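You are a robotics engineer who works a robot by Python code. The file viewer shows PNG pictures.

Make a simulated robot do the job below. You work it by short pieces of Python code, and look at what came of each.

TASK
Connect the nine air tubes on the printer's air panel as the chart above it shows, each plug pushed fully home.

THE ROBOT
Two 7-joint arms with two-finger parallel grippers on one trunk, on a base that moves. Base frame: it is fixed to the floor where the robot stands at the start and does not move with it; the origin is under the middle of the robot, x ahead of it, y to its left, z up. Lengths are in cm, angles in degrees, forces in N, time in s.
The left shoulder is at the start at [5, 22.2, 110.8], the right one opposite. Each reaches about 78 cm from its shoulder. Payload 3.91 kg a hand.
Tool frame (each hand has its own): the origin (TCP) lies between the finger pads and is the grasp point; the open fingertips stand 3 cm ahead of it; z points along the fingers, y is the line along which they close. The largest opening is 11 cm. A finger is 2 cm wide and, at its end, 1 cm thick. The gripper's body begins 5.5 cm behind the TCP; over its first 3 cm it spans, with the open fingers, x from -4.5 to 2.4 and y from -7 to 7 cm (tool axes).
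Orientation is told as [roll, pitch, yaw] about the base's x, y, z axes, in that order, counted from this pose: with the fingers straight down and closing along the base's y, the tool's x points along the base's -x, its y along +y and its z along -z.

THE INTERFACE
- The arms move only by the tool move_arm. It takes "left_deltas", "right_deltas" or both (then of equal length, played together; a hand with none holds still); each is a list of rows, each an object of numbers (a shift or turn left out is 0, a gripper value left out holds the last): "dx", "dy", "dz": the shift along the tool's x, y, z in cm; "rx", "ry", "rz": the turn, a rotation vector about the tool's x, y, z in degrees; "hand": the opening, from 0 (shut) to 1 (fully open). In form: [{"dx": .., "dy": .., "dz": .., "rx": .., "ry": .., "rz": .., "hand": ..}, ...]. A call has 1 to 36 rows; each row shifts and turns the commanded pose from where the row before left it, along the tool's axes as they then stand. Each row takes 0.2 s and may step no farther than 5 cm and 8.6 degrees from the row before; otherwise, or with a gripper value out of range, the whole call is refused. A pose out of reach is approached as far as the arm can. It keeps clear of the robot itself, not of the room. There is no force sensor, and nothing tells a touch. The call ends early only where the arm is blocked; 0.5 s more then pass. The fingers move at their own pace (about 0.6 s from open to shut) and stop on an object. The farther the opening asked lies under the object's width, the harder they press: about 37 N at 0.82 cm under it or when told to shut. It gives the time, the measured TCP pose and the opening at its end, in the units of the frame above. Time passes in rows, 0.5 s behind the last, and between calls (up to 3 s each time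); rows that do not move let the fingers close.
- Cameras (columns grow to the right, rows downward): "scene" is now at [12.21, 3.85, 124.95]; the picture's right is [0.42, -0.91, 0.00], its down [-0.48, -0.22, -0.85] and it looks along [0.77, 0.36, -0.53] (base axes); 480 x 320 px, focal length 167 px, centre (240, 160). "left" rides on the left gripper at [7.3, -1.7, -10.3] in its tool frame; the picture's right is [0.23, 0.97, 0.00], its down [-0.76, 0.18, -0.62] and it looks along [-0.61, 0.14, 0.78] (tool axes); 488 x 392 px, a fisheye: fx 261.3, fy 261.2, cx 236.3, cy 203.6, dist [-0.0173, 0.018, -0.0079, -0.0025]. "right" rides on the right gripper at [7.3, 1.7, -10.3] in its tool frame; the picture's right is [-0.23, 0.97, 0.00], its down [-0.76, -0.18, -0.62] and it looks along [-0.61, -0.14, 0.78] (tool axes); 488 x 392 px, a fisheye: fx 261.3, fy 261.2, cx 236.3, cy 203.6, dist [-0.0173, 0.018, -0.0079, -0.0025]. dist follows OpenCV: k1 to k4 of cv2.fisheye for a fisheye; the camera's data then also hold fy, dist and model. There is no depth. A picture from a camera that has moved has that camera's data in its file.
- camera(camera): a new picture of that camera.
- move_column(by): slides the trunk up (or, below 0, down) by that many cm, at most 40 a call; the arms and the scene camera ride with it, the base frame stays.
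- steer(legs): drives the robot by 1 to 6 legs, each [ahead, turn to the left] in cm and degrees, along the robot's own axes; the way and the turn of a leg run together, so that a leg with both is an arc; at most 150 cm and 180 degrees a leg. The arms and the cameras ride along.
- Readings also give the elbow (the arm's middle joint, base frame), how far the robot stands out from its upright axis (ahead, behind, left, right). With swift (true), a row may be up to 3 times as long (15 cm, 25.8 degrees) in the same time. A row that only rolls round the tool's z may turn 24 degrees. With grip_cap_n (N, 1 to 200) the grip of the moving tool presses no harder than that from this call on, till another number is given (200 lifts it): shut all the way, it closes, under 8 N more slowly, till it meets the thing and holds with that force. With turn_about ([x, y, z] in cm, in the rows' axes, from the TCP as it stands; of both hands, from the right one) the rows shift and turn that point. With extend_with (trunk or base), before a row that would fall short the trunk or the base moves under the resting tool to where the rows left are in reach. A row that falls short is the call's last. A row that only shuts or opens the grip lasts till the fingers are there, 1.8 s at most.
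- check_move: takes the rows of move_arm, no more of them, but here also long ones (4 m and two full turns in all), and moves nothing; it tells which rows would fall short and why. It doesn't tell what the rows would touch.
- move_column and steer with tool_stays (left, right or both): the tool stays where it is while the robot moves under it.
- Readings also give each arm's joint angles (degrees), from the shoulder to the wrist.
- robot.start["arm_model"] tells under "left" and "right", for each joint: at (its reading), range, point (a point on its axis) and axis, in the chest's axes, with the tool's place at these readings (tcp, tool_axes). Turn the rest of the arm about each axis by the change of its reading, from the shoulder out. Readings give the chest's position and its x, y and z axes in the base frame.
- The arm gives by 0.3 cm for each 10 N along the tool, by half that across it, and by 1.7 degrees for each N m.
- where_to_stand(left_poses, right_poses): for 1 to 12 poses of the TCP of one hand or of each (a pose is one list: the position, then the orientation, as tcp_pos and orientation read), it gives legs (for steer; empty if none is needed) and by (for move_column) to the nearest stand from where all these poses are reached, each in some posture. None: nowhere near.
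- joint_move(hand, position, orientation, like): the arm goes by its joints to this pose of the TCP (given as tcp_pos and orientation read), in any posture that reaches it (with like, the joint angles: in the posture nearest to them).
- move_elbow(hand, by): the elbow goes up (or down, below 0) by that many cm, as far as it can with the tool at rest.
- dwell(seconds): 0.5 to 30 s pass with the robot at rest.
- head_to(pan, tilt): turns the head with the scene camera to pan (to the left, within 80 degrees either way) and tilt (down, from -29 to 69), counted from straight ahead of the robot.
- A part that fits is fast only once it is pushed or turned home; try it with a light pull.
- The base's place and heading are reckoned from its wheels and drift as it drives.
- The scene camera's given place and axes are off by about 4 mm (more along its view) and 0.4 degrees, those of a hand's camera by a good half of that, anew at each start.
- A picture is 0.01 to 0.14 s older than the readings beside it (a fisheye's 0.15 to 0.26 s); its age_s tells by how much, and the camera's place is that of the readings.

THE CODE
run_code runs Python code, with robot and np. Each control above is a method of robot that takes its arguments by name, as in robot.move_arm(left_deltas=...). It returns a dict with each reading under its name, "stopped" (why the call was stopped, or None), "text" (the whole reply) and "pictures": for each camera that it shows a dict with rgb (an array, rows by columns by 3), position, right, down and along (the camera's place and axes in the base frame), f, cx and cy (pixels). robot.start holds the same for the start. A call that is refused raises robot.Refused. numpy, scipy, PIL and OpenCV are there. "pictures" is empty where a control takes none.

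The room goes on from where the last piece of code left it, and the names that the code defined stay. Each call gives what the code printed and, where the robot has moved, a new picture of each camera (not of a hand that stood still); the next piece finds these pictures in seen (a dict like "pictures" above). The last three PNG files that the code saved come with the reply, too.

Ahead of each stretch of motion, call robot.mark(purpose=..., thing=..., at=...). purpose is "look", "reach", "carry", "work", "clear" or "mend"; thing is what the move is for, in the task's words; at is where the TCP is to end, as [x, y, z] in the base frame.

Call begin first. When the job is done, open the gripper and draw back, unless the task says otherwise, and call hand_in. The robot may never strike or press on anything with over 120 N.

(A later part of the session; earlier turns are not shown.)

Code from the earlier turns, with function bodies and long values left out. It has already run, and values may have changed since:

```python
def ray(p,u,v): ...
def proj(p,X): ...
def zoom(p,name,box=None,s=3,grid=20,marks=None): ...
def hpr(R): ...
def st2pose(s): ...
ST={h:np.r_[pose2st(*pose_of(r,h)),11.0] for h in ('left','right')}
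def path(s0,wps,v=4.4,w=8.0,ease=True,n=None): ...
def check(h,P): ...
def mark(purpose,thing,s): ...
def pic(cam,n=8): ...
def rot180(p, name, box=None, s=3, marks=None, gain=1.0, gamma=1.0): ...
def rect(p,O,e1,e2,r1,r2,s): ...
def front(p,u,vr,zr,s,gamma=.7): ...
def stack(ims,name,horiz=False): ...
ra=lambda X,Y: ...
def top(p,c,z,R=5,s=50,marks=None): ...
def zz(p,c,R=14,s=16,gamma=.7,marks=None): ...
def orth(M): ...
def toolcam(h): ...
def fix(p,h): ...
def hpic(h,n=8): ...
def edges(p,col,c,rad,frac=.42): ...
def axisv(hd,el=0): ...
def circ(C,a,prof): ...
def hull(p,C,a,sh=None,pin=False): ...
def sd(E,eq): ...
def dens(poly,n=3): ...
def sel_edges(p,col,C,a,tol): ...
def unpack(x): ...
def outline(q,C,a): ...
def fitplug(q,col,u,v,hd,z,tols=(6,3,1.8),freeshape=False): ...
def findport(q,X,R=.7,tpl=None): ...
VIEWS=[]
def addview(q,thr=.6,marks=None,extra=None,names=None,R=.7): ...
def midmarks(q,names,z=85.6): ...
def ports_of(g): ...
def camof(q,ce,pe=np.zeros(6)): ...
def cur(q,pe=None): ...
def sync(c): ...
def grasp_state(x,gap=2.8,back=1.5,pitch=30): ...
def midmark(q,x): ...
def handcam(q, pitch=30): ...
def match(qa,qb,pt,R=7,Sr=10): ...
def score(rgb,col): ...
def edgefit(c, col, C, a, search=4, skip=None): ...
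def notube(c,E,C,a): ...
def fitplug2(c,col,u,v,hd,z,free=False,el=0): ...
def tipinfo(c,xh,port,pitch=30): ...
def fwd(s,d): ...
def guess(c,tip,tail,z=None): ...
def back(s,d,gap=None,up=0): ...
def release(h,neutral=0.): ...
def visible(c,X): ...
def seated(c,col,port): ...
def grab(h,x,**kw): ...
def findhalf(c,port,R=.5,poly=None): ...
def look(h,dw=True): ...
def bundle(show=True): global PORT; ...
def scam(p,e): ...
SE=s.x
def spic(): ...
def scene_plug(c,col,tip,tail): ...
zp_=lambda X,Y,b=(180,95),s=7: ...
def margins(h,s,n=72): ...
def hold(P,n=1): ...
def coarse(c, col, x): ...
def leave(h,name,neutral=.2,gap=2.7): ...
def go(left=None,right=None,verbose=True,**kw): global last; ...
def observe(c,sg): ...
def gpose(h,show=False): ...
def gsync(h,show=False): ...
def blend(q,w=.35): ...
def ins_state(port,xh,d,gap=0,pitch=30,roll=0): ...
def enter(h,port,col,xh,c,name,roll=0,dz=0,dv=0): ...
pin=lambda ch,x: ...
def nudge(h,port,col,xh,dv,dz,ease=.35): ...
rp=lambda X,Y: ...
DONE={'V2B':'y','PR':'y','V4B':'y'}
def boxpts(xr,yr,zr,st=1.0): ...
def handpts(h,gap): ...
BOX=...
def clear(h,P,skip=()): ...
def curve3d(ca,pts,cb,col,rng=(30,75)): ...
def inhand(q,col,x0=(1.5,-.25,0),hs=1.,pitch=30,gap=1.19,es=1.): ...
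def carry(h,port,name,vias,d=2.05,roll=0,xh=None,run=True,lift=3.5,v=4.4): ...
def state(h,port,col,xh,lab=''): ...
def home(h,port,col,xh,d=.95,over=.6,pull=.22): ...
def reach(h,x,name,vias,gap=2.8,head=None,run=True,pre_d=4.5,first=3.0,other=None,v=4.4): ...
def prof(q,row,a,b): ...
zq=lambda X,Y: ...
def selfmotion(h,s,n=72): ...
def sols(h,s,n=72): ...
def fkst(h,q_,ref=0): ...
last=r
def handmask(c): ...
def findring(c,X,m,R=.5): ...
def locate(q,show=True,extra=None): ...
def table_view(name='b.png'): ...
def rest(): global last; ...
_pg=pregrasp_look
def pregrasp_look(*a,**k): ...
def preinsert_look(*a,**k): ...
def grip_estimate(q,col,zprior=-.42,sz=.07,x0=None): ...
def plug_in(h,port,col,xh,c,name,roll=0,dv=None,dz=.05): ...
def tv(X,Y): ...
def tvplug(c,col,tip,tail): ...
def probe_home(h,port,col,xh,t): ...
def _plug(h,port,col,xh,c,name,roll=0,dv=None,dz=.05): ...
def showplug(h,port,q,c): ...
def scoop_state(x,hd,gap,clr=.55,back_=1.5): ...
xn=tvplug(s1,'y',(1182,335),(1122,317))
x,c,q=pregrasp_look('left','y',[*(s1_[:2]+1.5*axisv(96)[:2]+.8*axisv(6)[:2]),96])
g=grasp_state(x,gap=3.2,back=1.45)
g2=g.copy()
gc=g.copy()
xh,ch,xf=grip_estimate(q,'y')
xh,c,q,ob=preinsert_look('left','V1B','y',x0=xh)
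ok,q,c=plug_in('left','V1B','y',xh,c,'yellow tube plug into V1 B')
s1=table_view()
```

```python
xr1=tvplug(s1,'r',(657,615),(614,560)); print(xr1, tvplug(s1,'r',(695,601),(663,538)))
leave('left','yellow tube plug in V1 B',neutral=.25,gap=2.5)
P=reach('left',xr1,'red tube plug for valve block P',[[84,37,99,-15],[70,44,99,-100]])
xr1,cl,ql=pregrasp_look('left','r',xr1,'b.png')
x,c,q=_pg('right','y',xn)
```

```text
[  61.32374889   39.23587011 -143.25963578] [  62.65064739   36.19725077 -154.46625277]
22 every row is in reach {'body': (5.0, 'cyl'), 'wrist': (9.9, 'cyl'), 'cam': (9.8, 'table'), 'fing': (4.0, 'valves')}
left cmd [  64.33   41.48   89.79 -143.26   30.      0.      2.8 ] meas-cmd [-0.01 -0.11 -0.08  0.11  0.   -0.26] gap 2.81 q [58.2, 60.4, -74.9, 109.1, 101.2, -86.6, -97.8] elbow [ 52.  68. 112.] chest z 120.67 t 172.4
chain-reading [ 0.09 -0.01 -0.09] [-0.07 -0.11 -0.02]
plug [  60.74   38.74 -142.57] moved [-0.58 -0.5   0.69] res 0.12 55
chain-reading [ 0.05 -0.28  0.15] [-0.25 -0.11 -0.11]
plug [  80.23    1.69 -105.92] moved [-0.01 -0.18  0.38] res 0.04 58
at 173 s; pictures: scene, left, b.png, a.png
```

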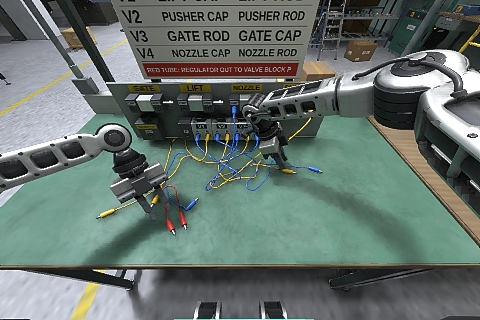

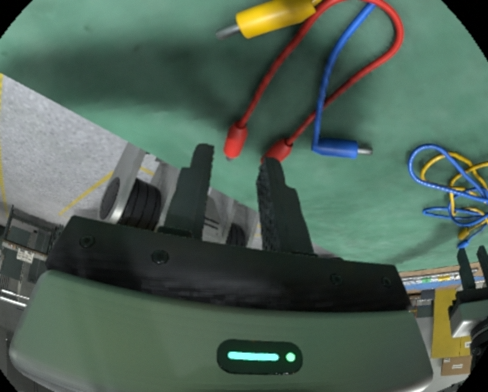

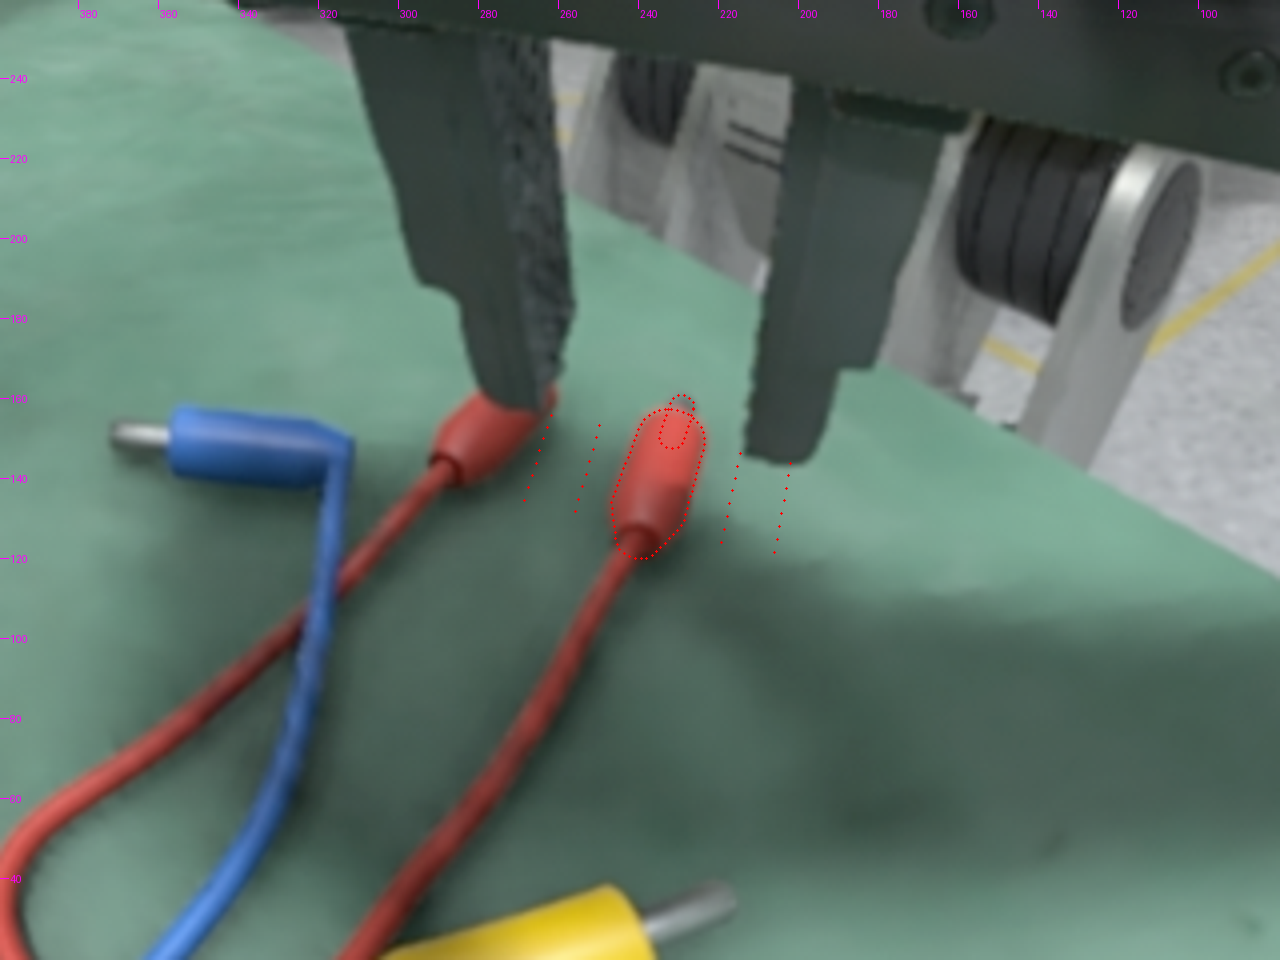

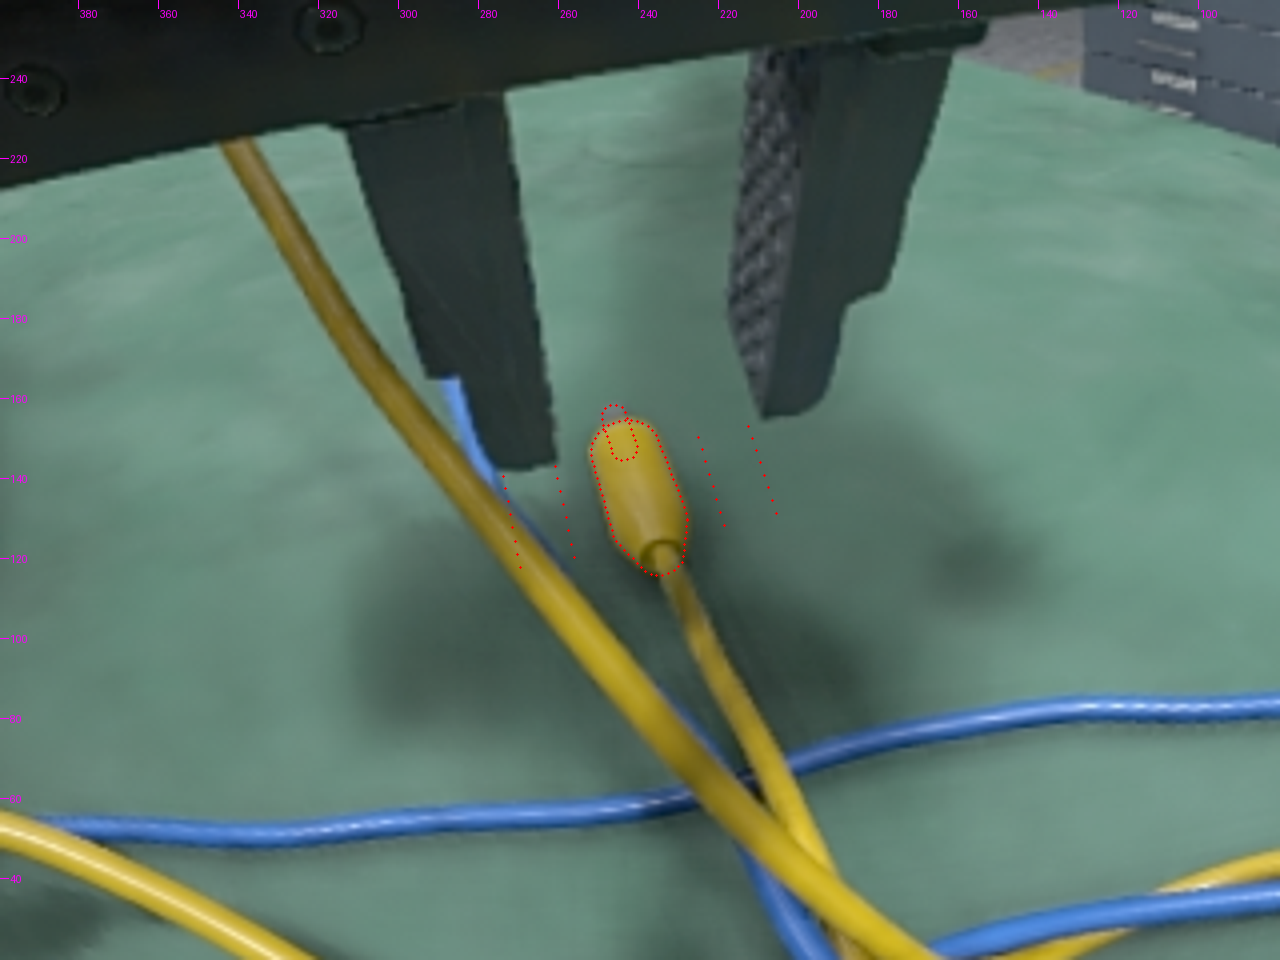

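```python
sync(c); mark('reach','yellow tube plug for NOZZLE ROD',grasp_state(x))
g=grasp_state(x,gap=2.2); g[:3]+=.22*axisv(x[2]-90); gc=g.copy(); gc[6]=0
P=path(ST['right'],[g],v=2.); P[:,6]=2.2
r=go(right=np.vstack([P,gc])); assert 1.05<r['right_finger_gap']<1.35
P=carry('right','NR','yellow tube plug to NOZZLE ROD',[[77,3,93,-95],[76,8,101,-45]],lift=0)
xh,c,q,ob=preinsert_look('right','NR','y')
s1=table_view()
```

```text
right cmd [  80.43    3.2    85.89 -105.92   30.      0.      0.  ] meas-cmd [-0.09 -0.    0.21 -0.33 -0.2  -0.09] gap 1.22 q [88.7, 11.2, -122.3, 69.3, -87.8, 87.7, -16.0] elbow [ 68.  -6. 119.] chest z 120.73 t 174.4
18 every row is in reach {'body': (6.2, 'V4B'), 'wrist': (9.0, 'cyl'), 'cam': (6.2, 'V3B'), 'fing': (2.5, 'cyl')}
right cmd [ 91.96  13.8  102.04  -0.3   30.     0.     0.  ] meas-cmd [ 0.19  0.05 -0.09 -0.1   0.1   0.  ] gap 1.23 q [106.5, 18.0, -114.3, 84.5, -101.7, 60.9, -107.5] elbow [ 66.  -9. 128.] chest z 120.69 t 178.2
free fit [ 1.33 -0.32  0.65] res 0.19 40 -> used [ 1.56 -0.44  0.  ]
pose corr [-0.09 -0.06  0.01  0.06  0.    0.03] {'V1A': (0.95, 0.24, [0.1, -0.1]), 'V1B': (0.96, 0.21, [0.2, 0.0]), 'V2B': (0.96, 0.23, [0.2, 0.1]), 'V3A': (0.95, 0.26, [0.1, 0.0]), 'V3B': (0.93, 0.22, [-0.0, 0.2]), 'V4A': (0.96, 0.2, [-0.3, -0.0]), 'V4B': (0.95, 0.27, [-0.2, 0.1]), 'LR': (0.57, 1.0, [0.1, -0.1]), 'NC': (0.64, 0.17, [-1.1, 2.6]), 'NR': (0.79, 0.27, [-0.8, -0.5]), 'PC': (0.74, 1.0, [0.1, -0.2]), 'PR': (0.8, 0.18, [-0.0, 0.2])}
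{'shoulder': array([-2.14,  0.12, -0.11]), 'tip': array([-0.84,  0.12, -0.11]), 'head': -0.1, 'el': 0.0}
at 179 s; pictures: scene, right, a.png, b.png
```

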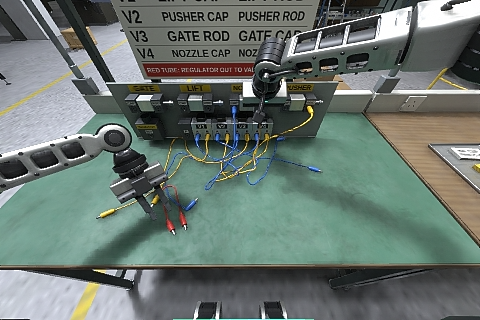

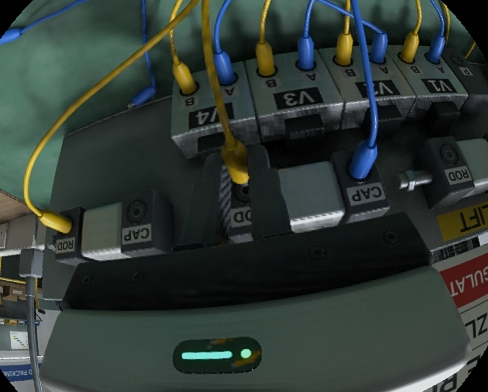

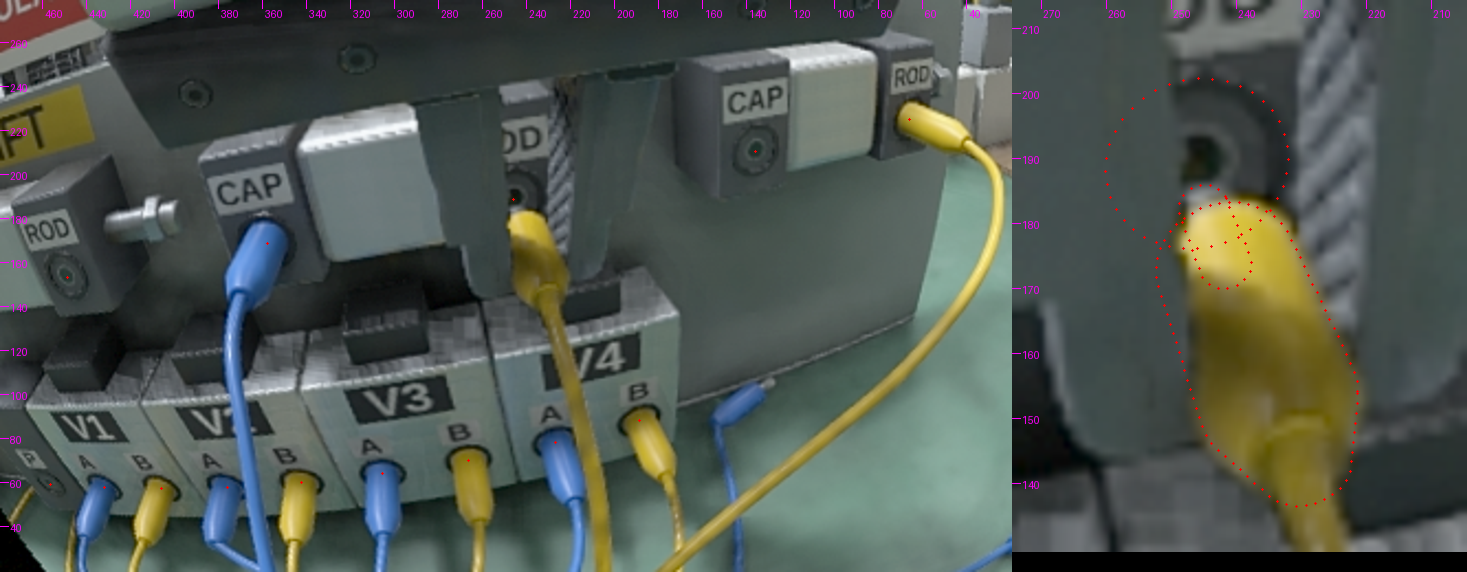

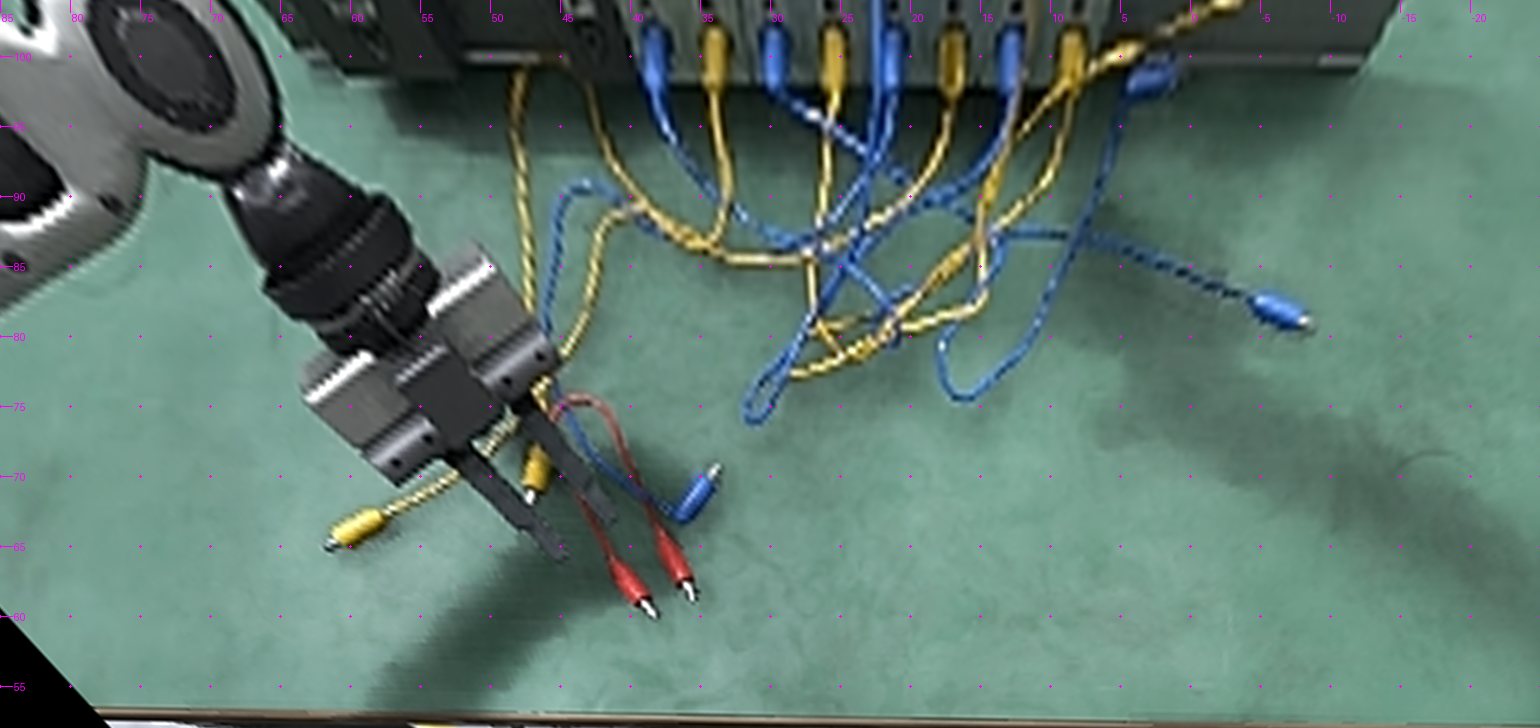

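```python
print(ST, xh)
ok,q,c=plug_in('right','NR','y',xh,c,'yellow tube plug into NOZZLE ROD')
print(ok)
```

```text
{'left': array([  64.32882799,   41.47908201,   89.78711432, -143.25963578,   30.        ,    0.        ,    2.8       ]), 'right': array([ 91.95791769,  13.79940472, 102.04084332,  -0.30045043,  30.        ,   0.        ,   0.        ])} [ 1.55559428 -0.44203436  0.        ]
aligned {'shoulder': array([-1.79, -0.04,  0.05]), 'tip': array([-0.49, -0.04,  0.05]), 'head': -0.1, 'el': 0.1} in hand [ 1.46 -0.44 -0.09] ports ['V1A', 'V1B', 'V2B', 'V3A', 'V3B', 'V4A', 'V4B', 'P', 'LR', 'NC', 'NR', 'PC', 'PR'] meas-cmd [-0.04  0.03 -0.08 -0.1   0.1   0.  ]
entered {'shoulder': array([-1.1 ,  0.07,  0.11]), 'tip': array([0.2 , 0.08, 0.11]), 'head': 0.1, 'el': 0.0} in hand [ 1.45 -0.44  0.02] ports ['V1A', 'V1B', 'V2B', 'V3A', 'V3B', 'V4B', 'LR', 'PC', 'PR'] meas-cmd [-0.23  0.06  0.    0.    0.1   0.17]
probe {'shoulder': array([-0.81,  0.07,  0.11]), 'tip': array([0.49, 0.07, 0.12]), 'head': 0.0, 'el': 0.0} in hand [ 1.47 -0.44  0.02] ports ['V1A', 'V1B', 'V2B', 'V3A', 'V3B', 'V4B', 'LR', 'NC', 'PC', 'PR'] meas-cmd [-0.19  0.03  0.11 -0.05  0.1   0.26]
after pull {'shoulder': array([-0.02,  0.06,  0.11]), 'tip': array([1.28, 0.06, 0.12]), 'head': 0.1, 'el': 0.3} in hand [ 1.45 -0.44 -0.  ] ports ['V1A', 'V1B', 'V2B', 'V3A', 'V3B', 'V4A', 'V4B', 'LR', 'NC', 'PC', 'PR'] meas-cmd [ 0.23 -0.05 -0.04  0.25  0.3   0.26]
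OK
True
at 183 s; pictures: scene, right, a.png
```

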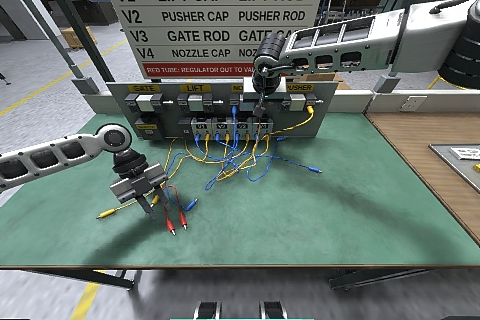

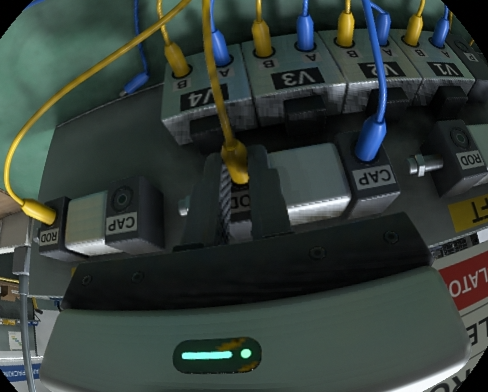

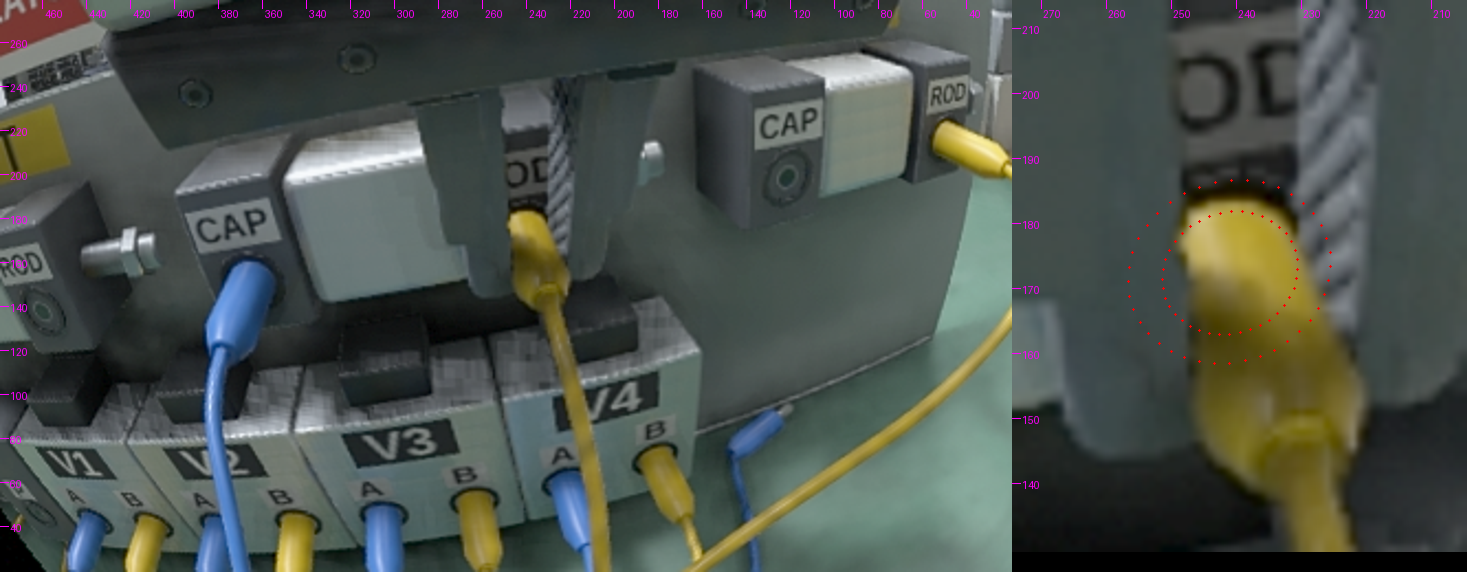

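```python
import inspect
s1=table_view()
xr1,cl,ql=_pg('left','r',xr1)
print(xr1)
```

```text
chain-reading [ 0.   -0.04  0.04] [-0.09 -0.2  -0.14]
plug [  60.76   38.74 -142.46] moved [0.02 0.   0.11] res 0.09 55
[  60.76130737   38.74039141 -142.46001382    0.67156154    2.45004988    3.44008629    0.37001138]
at 183 s; pictures: b.png, a.png
```

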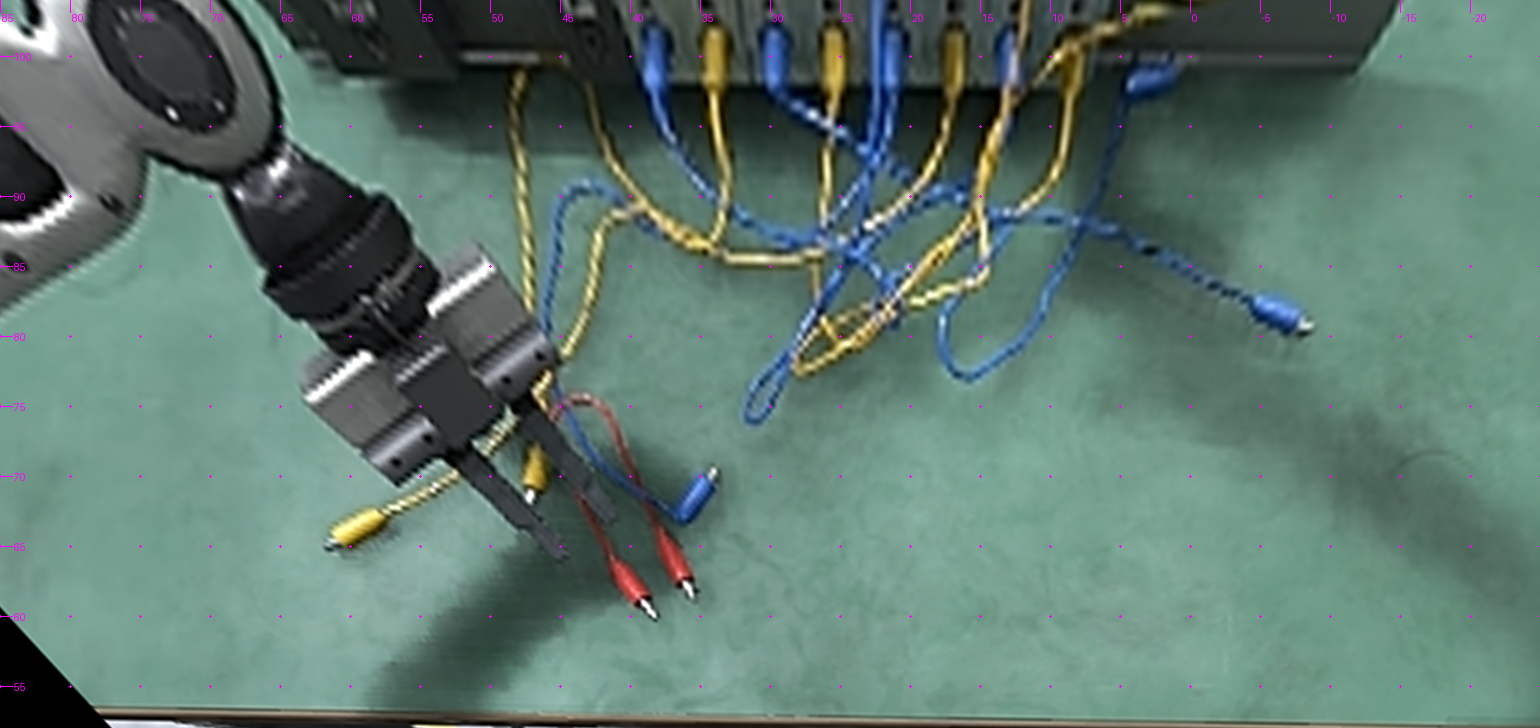

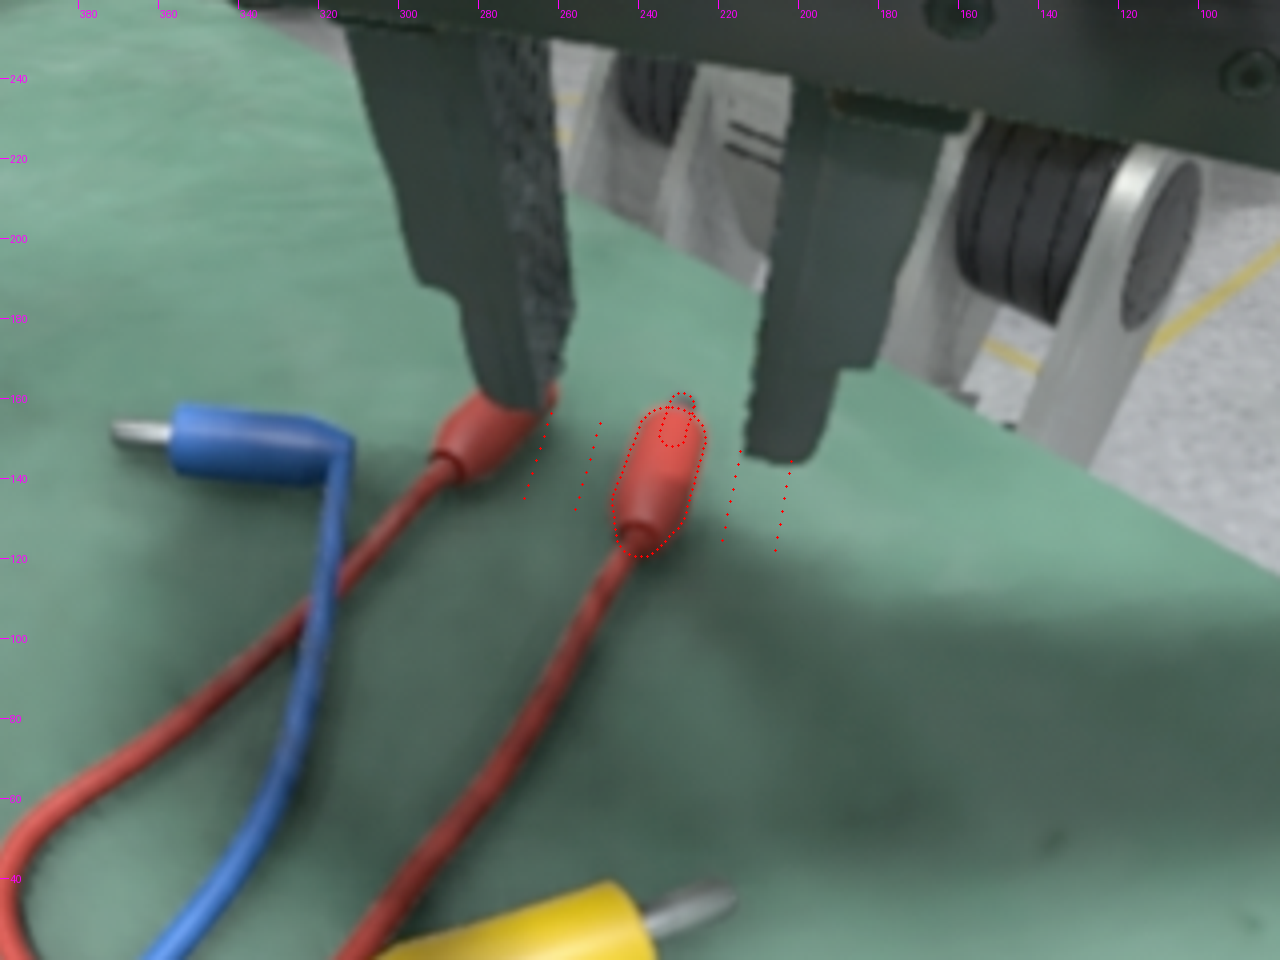

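```python
rot180(ql,'a.png',(150,0,488,200),4,gamma=.75)
xb2=tvplug(s1,'b',(1310,327),(1253,305)); print(xb2)
for hd in (xb2[2],): 
    g=grasp_state([xb2[0],xb2[1],hd]); print(margins('right',g))
print(last['right_joint angles'], last['left_joint angles'])
print(BOX)
```

```text
[  80.86975206   -7.37064286 -113.8409431 ]
(27, array([  87.,   23., -120.,   68.,  -91.,   88.,  -20.]))
[105.2, 16.7, -113.5, 78.8, -100.3, 60.2, -112.0] [58.1, 60.4, -74.9, 109.0, 101.2, -86.5, -97.8]
{'plate': ((100.2, 104), (-12.7, 64.6), (85, 150)), 'valves': ((95.6, 101), (7.9, 42.6), (87.4, 95.8)), 'sol': ((96.3, 101), (9, 37), (95, 98.6)), 'reg': ((95.6, 101), (51, 58.4), (87.5, 99)), 'cyl': ((95.6, 101), (-9, 58), (99.6, 105.8))}
at 183 s; pictures: a.png
```

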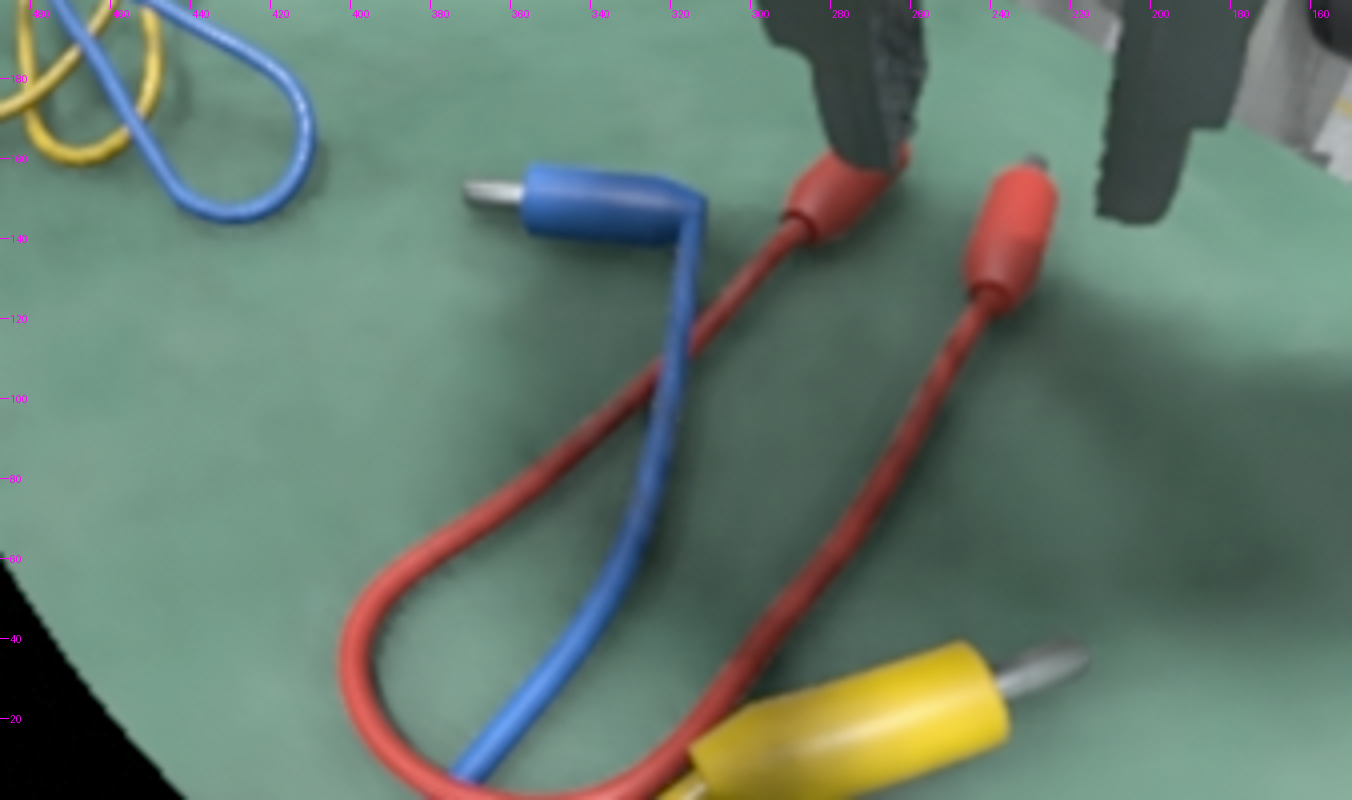

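```python
qr=hpic('right'); cr,_=locate(qr,show=False)
rot180(qr,'a.png',(0,0,488,280),3,gamma=.75)
print(s1.keys())
```

```text
dict_keys(['position', 'right', 'down', 'along', 'f', 'cx', 'cy', 'age_s', 'rgb'])
at 183 s; pictures: a.png
```

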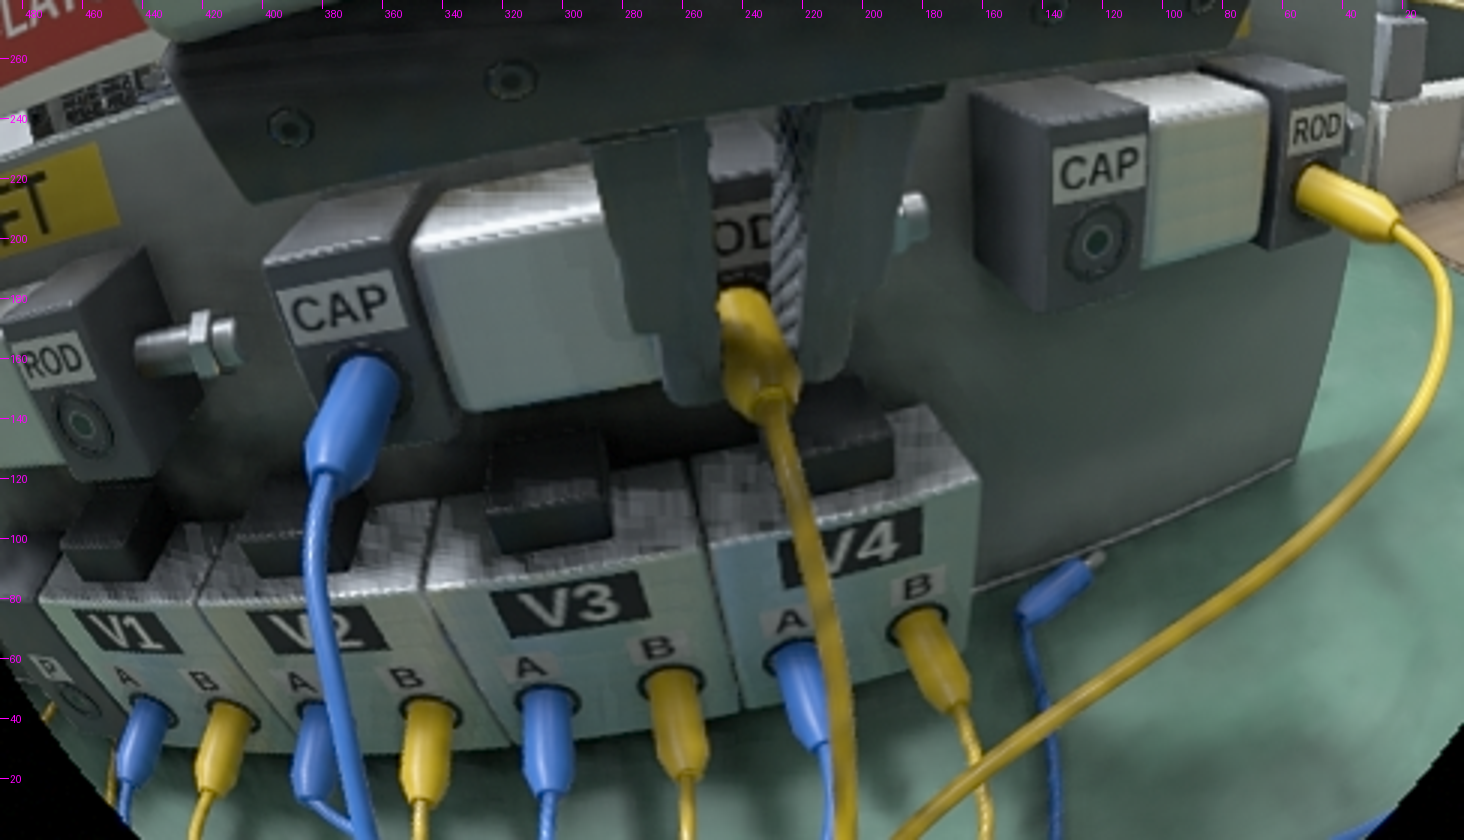

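```python
def pp(X,Y): return (488-X/3-.5,280-Y/3-.5)
pts=[pp(*a) for a in [(1400,232),(1440,290),(1425,410),(1330,515),(1200,610),(1050,720),(920,820)]]
curve3d(cr,pts,s1,'y',rng=(5,35))
pts=[pp(*a) for a in [(775,420),(805,550),(832,690),(845,820)]]
curve3d(cr,pts,s1,'y',rng=(5,35))
zoom(s1,'b.png',(150,85,340,215),7)
print(s1['position'], seated(cr,'b','NC'), seated(cr,'y','PR'))
```

```text
[ 21. 202.] [[92.0, -3.1, 101.7]]
[  8. 183.] [[89.8, -2.0, 101.3]]
[ 12. 143.] []
[ 44. 108.] []
[88. 76.] []
[138.  40.] []
[181.   6.] []
[229. 140.] []
[219.  96.] []
[210.  50.] []
[206.   6.] []
[ 44.81631619  20.8834183  132.17094586] (0.04, 1.26, 57) (0.03, 1.04, 50)
at 183 s; pictures: b.png
```

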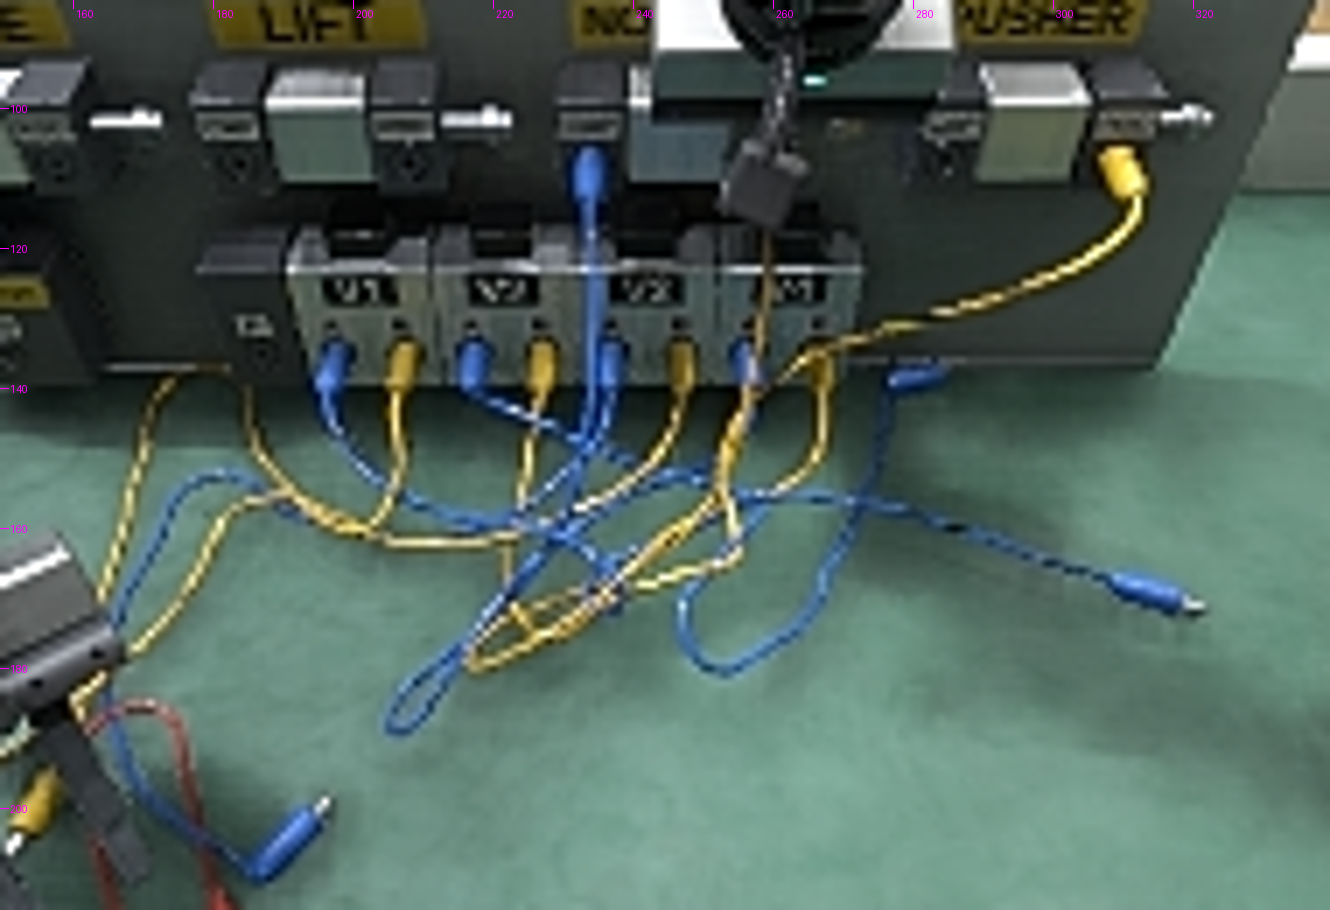

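```python
def tri_curve(ca,pts,cb,poly,rng=(4,35)):
    poly=np.array(poly,float); tt=np.linspace(0,len(poly)-1,600); Pl=np.c_[np.interp(tt,range(len(poly)),poly[:,0]),np.interp(tt,range(len(poly)),poly[:,1])]
    out=[]
    for pt in pts:
        t=np.arange(*rng,.05); X=ca['position']+np.outer(t,ray(ca,*pt)); X=X[(X[:,2]>85)&(X[:,0]<96)]; uv=proj(cb,X)
        d=np.linalg.norm(uv[:,None]-Pl[None],axis=2).min(1); i=d.argmin(); out.append(X[i]); print(X[i].round(1),round(d[i],2))
    return np.array(out)
sp=lambda X,Y:(150+X/7-.5,85+Y/7-.5)
Mt=tri_curve(cr,[pp(*a) for a in [(1400,232),(1440,290),(1425,410),(1330,515),(1200,610),(1050,720),(920,820)]],s1,[sp(*a) for a in [(1138,200),(1130,235),(1070,272),(990,300),(900,327),(820,350),(760,390),(735,440),(715,500),(640,560),(590,610),(480,665)]])
g=grasp_state(xb2); 
for s in (g,back(g,4.5)):
    p,R=st2pose(s)
    for part,pts in handpts('right',2.8).items():
        X=pts@R.T+p; print(part,X.min(0).round(1),X.max(0).round(1),np.linalg.norm(X[:,None]-Mt[None],axis=2).min().round(1))
```

```text
[ 92.3  -3.6 101.5] 0.19
[ 90.1  -2.7 100.9] 0.02
[ 87.6   1.6 100.4] 0.04
[87.4  4.5 99.2] 0.04
[87.7  7.2 97.9] 0.05
[87.4 10.5 97. ] 0.04
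[86.9 13.  95.6] 0.03
body [75.5 -8.6 91.5] [ 90.6   4.6 100. ] 2.7
wrist [79.9 -3.4 96.4] [ 91.2   9.8 110.2] 0.9
cam [85.7  2.6 90.9] [91.7  9.6 96.9] 1.5
fing [78.8 -8.  84.9] [86.1 -0.4 93.2] 9.2
body [76.4 -6.6 95.4] [ 91.5   6.7 103.9] 0.7
wrist [ 80.8  -1.3 100.3] [ 92.1  11.8 114.1] 2.0
cam [86.6  4.7 94.8] [ 92.6  11.7 100.8] 0.7
fing [79.7 -5.9 88.8] [87.   1.6 97.1] 4.9
at 183 s; pictures: none, as the robot has not moved
```

```python
gsync('right')
leave('right','yellow tube plug in NOZZLE ROD',neutral=.22,gap=2.5)
PRt=hold(path(ST['right'],[back(ST['right'],3),[82,12,105.5,0,30,0,2.5],[78.5,10.5,96,0,30,0,2.5]]))
print(check('right',PRt),clear('right',PRt[1:]))
sync(cl)
g=grasp_state(xr1,gap=2.5); gc=g.copy(); gc[6]=0
PL=np.vstack([path(ST['left'],[g],v=2.5),gc,gc,gc]); print(len(PL),len(PRt),check('left',PL))
mark('reach','red tube plug',g)
r=go(left=PL,right=PRt)
qr=hpic('right'); rot180(qr,'a.png',(60,0,488,200),3.5,gamma=.75)
```

```text
every row is in reach {'body': (10.7, 'cyl'), 'wrist': (14.5, 'plate'), 'cam': (16.0, 'table'), 'fing': (3.7, 'NR')}
7 8 every row is in reach
left cmd [  61.95   39.65   85.89 -142.46   30.      0.      0.  ] meas-cmd [ 0.24 -0.06  0.1  -0.09 -0.3   0.26] gap 1.21 q [53.1, 59.1, -77.4, 111.5, 95.7, -80.1, -95.4] elbow [ 52.  68. 111.] chest z 120.71 t 185.8
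right cmd [78.5 10.5 96.   0.  30.   0.   2.5] meas-cmd [-0.03  0.03  0.12 -0.2   0.    0.17] gap 2.54 q [107.2, 29.8, -121.8, 120.1, -121.4, 64.3, -79.2] elbow [ 64. -15. 128.] chest z 120.71 t 185.8
at 186 s; pictures: scene, right, left, a.png
```

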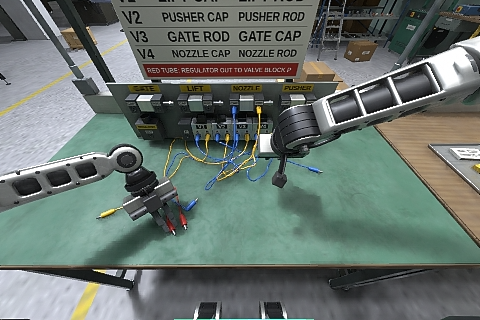

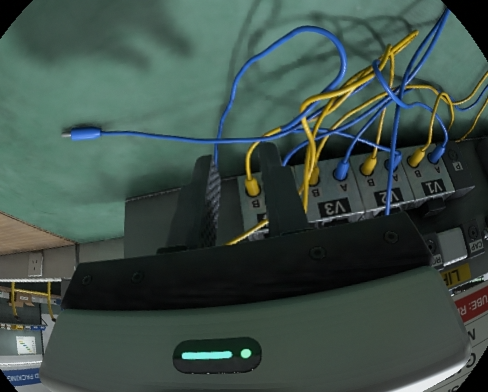

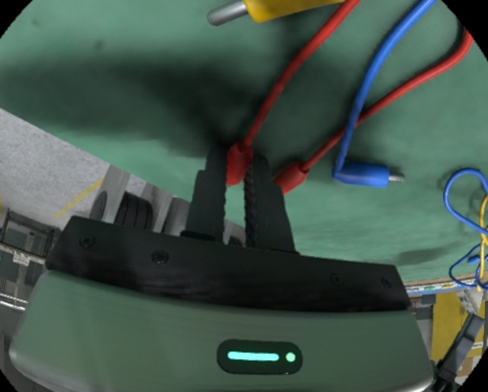

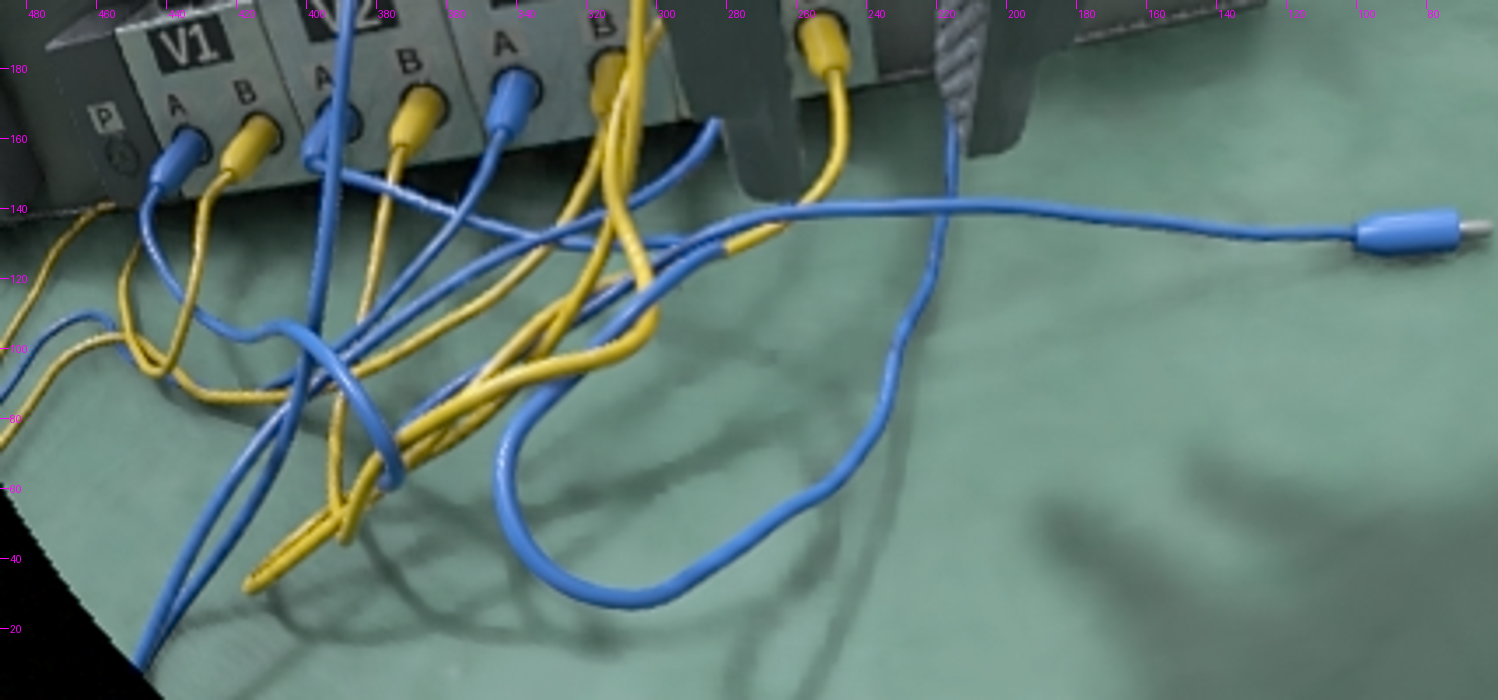

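```python
qr=hpic('right',16); rot180(qr,'a.png',(255,85,365,160),13,gamma=.8)
s1=scam(pic('scene',16),SE); zoom(s1,'b.png',(195,130,275,195),16,grid=10)
print(len(VIEWS), type(VIEWS[0]))
```

```text
16 <class 'dict'>
at 186 s; pictures: a.png, b.png
```

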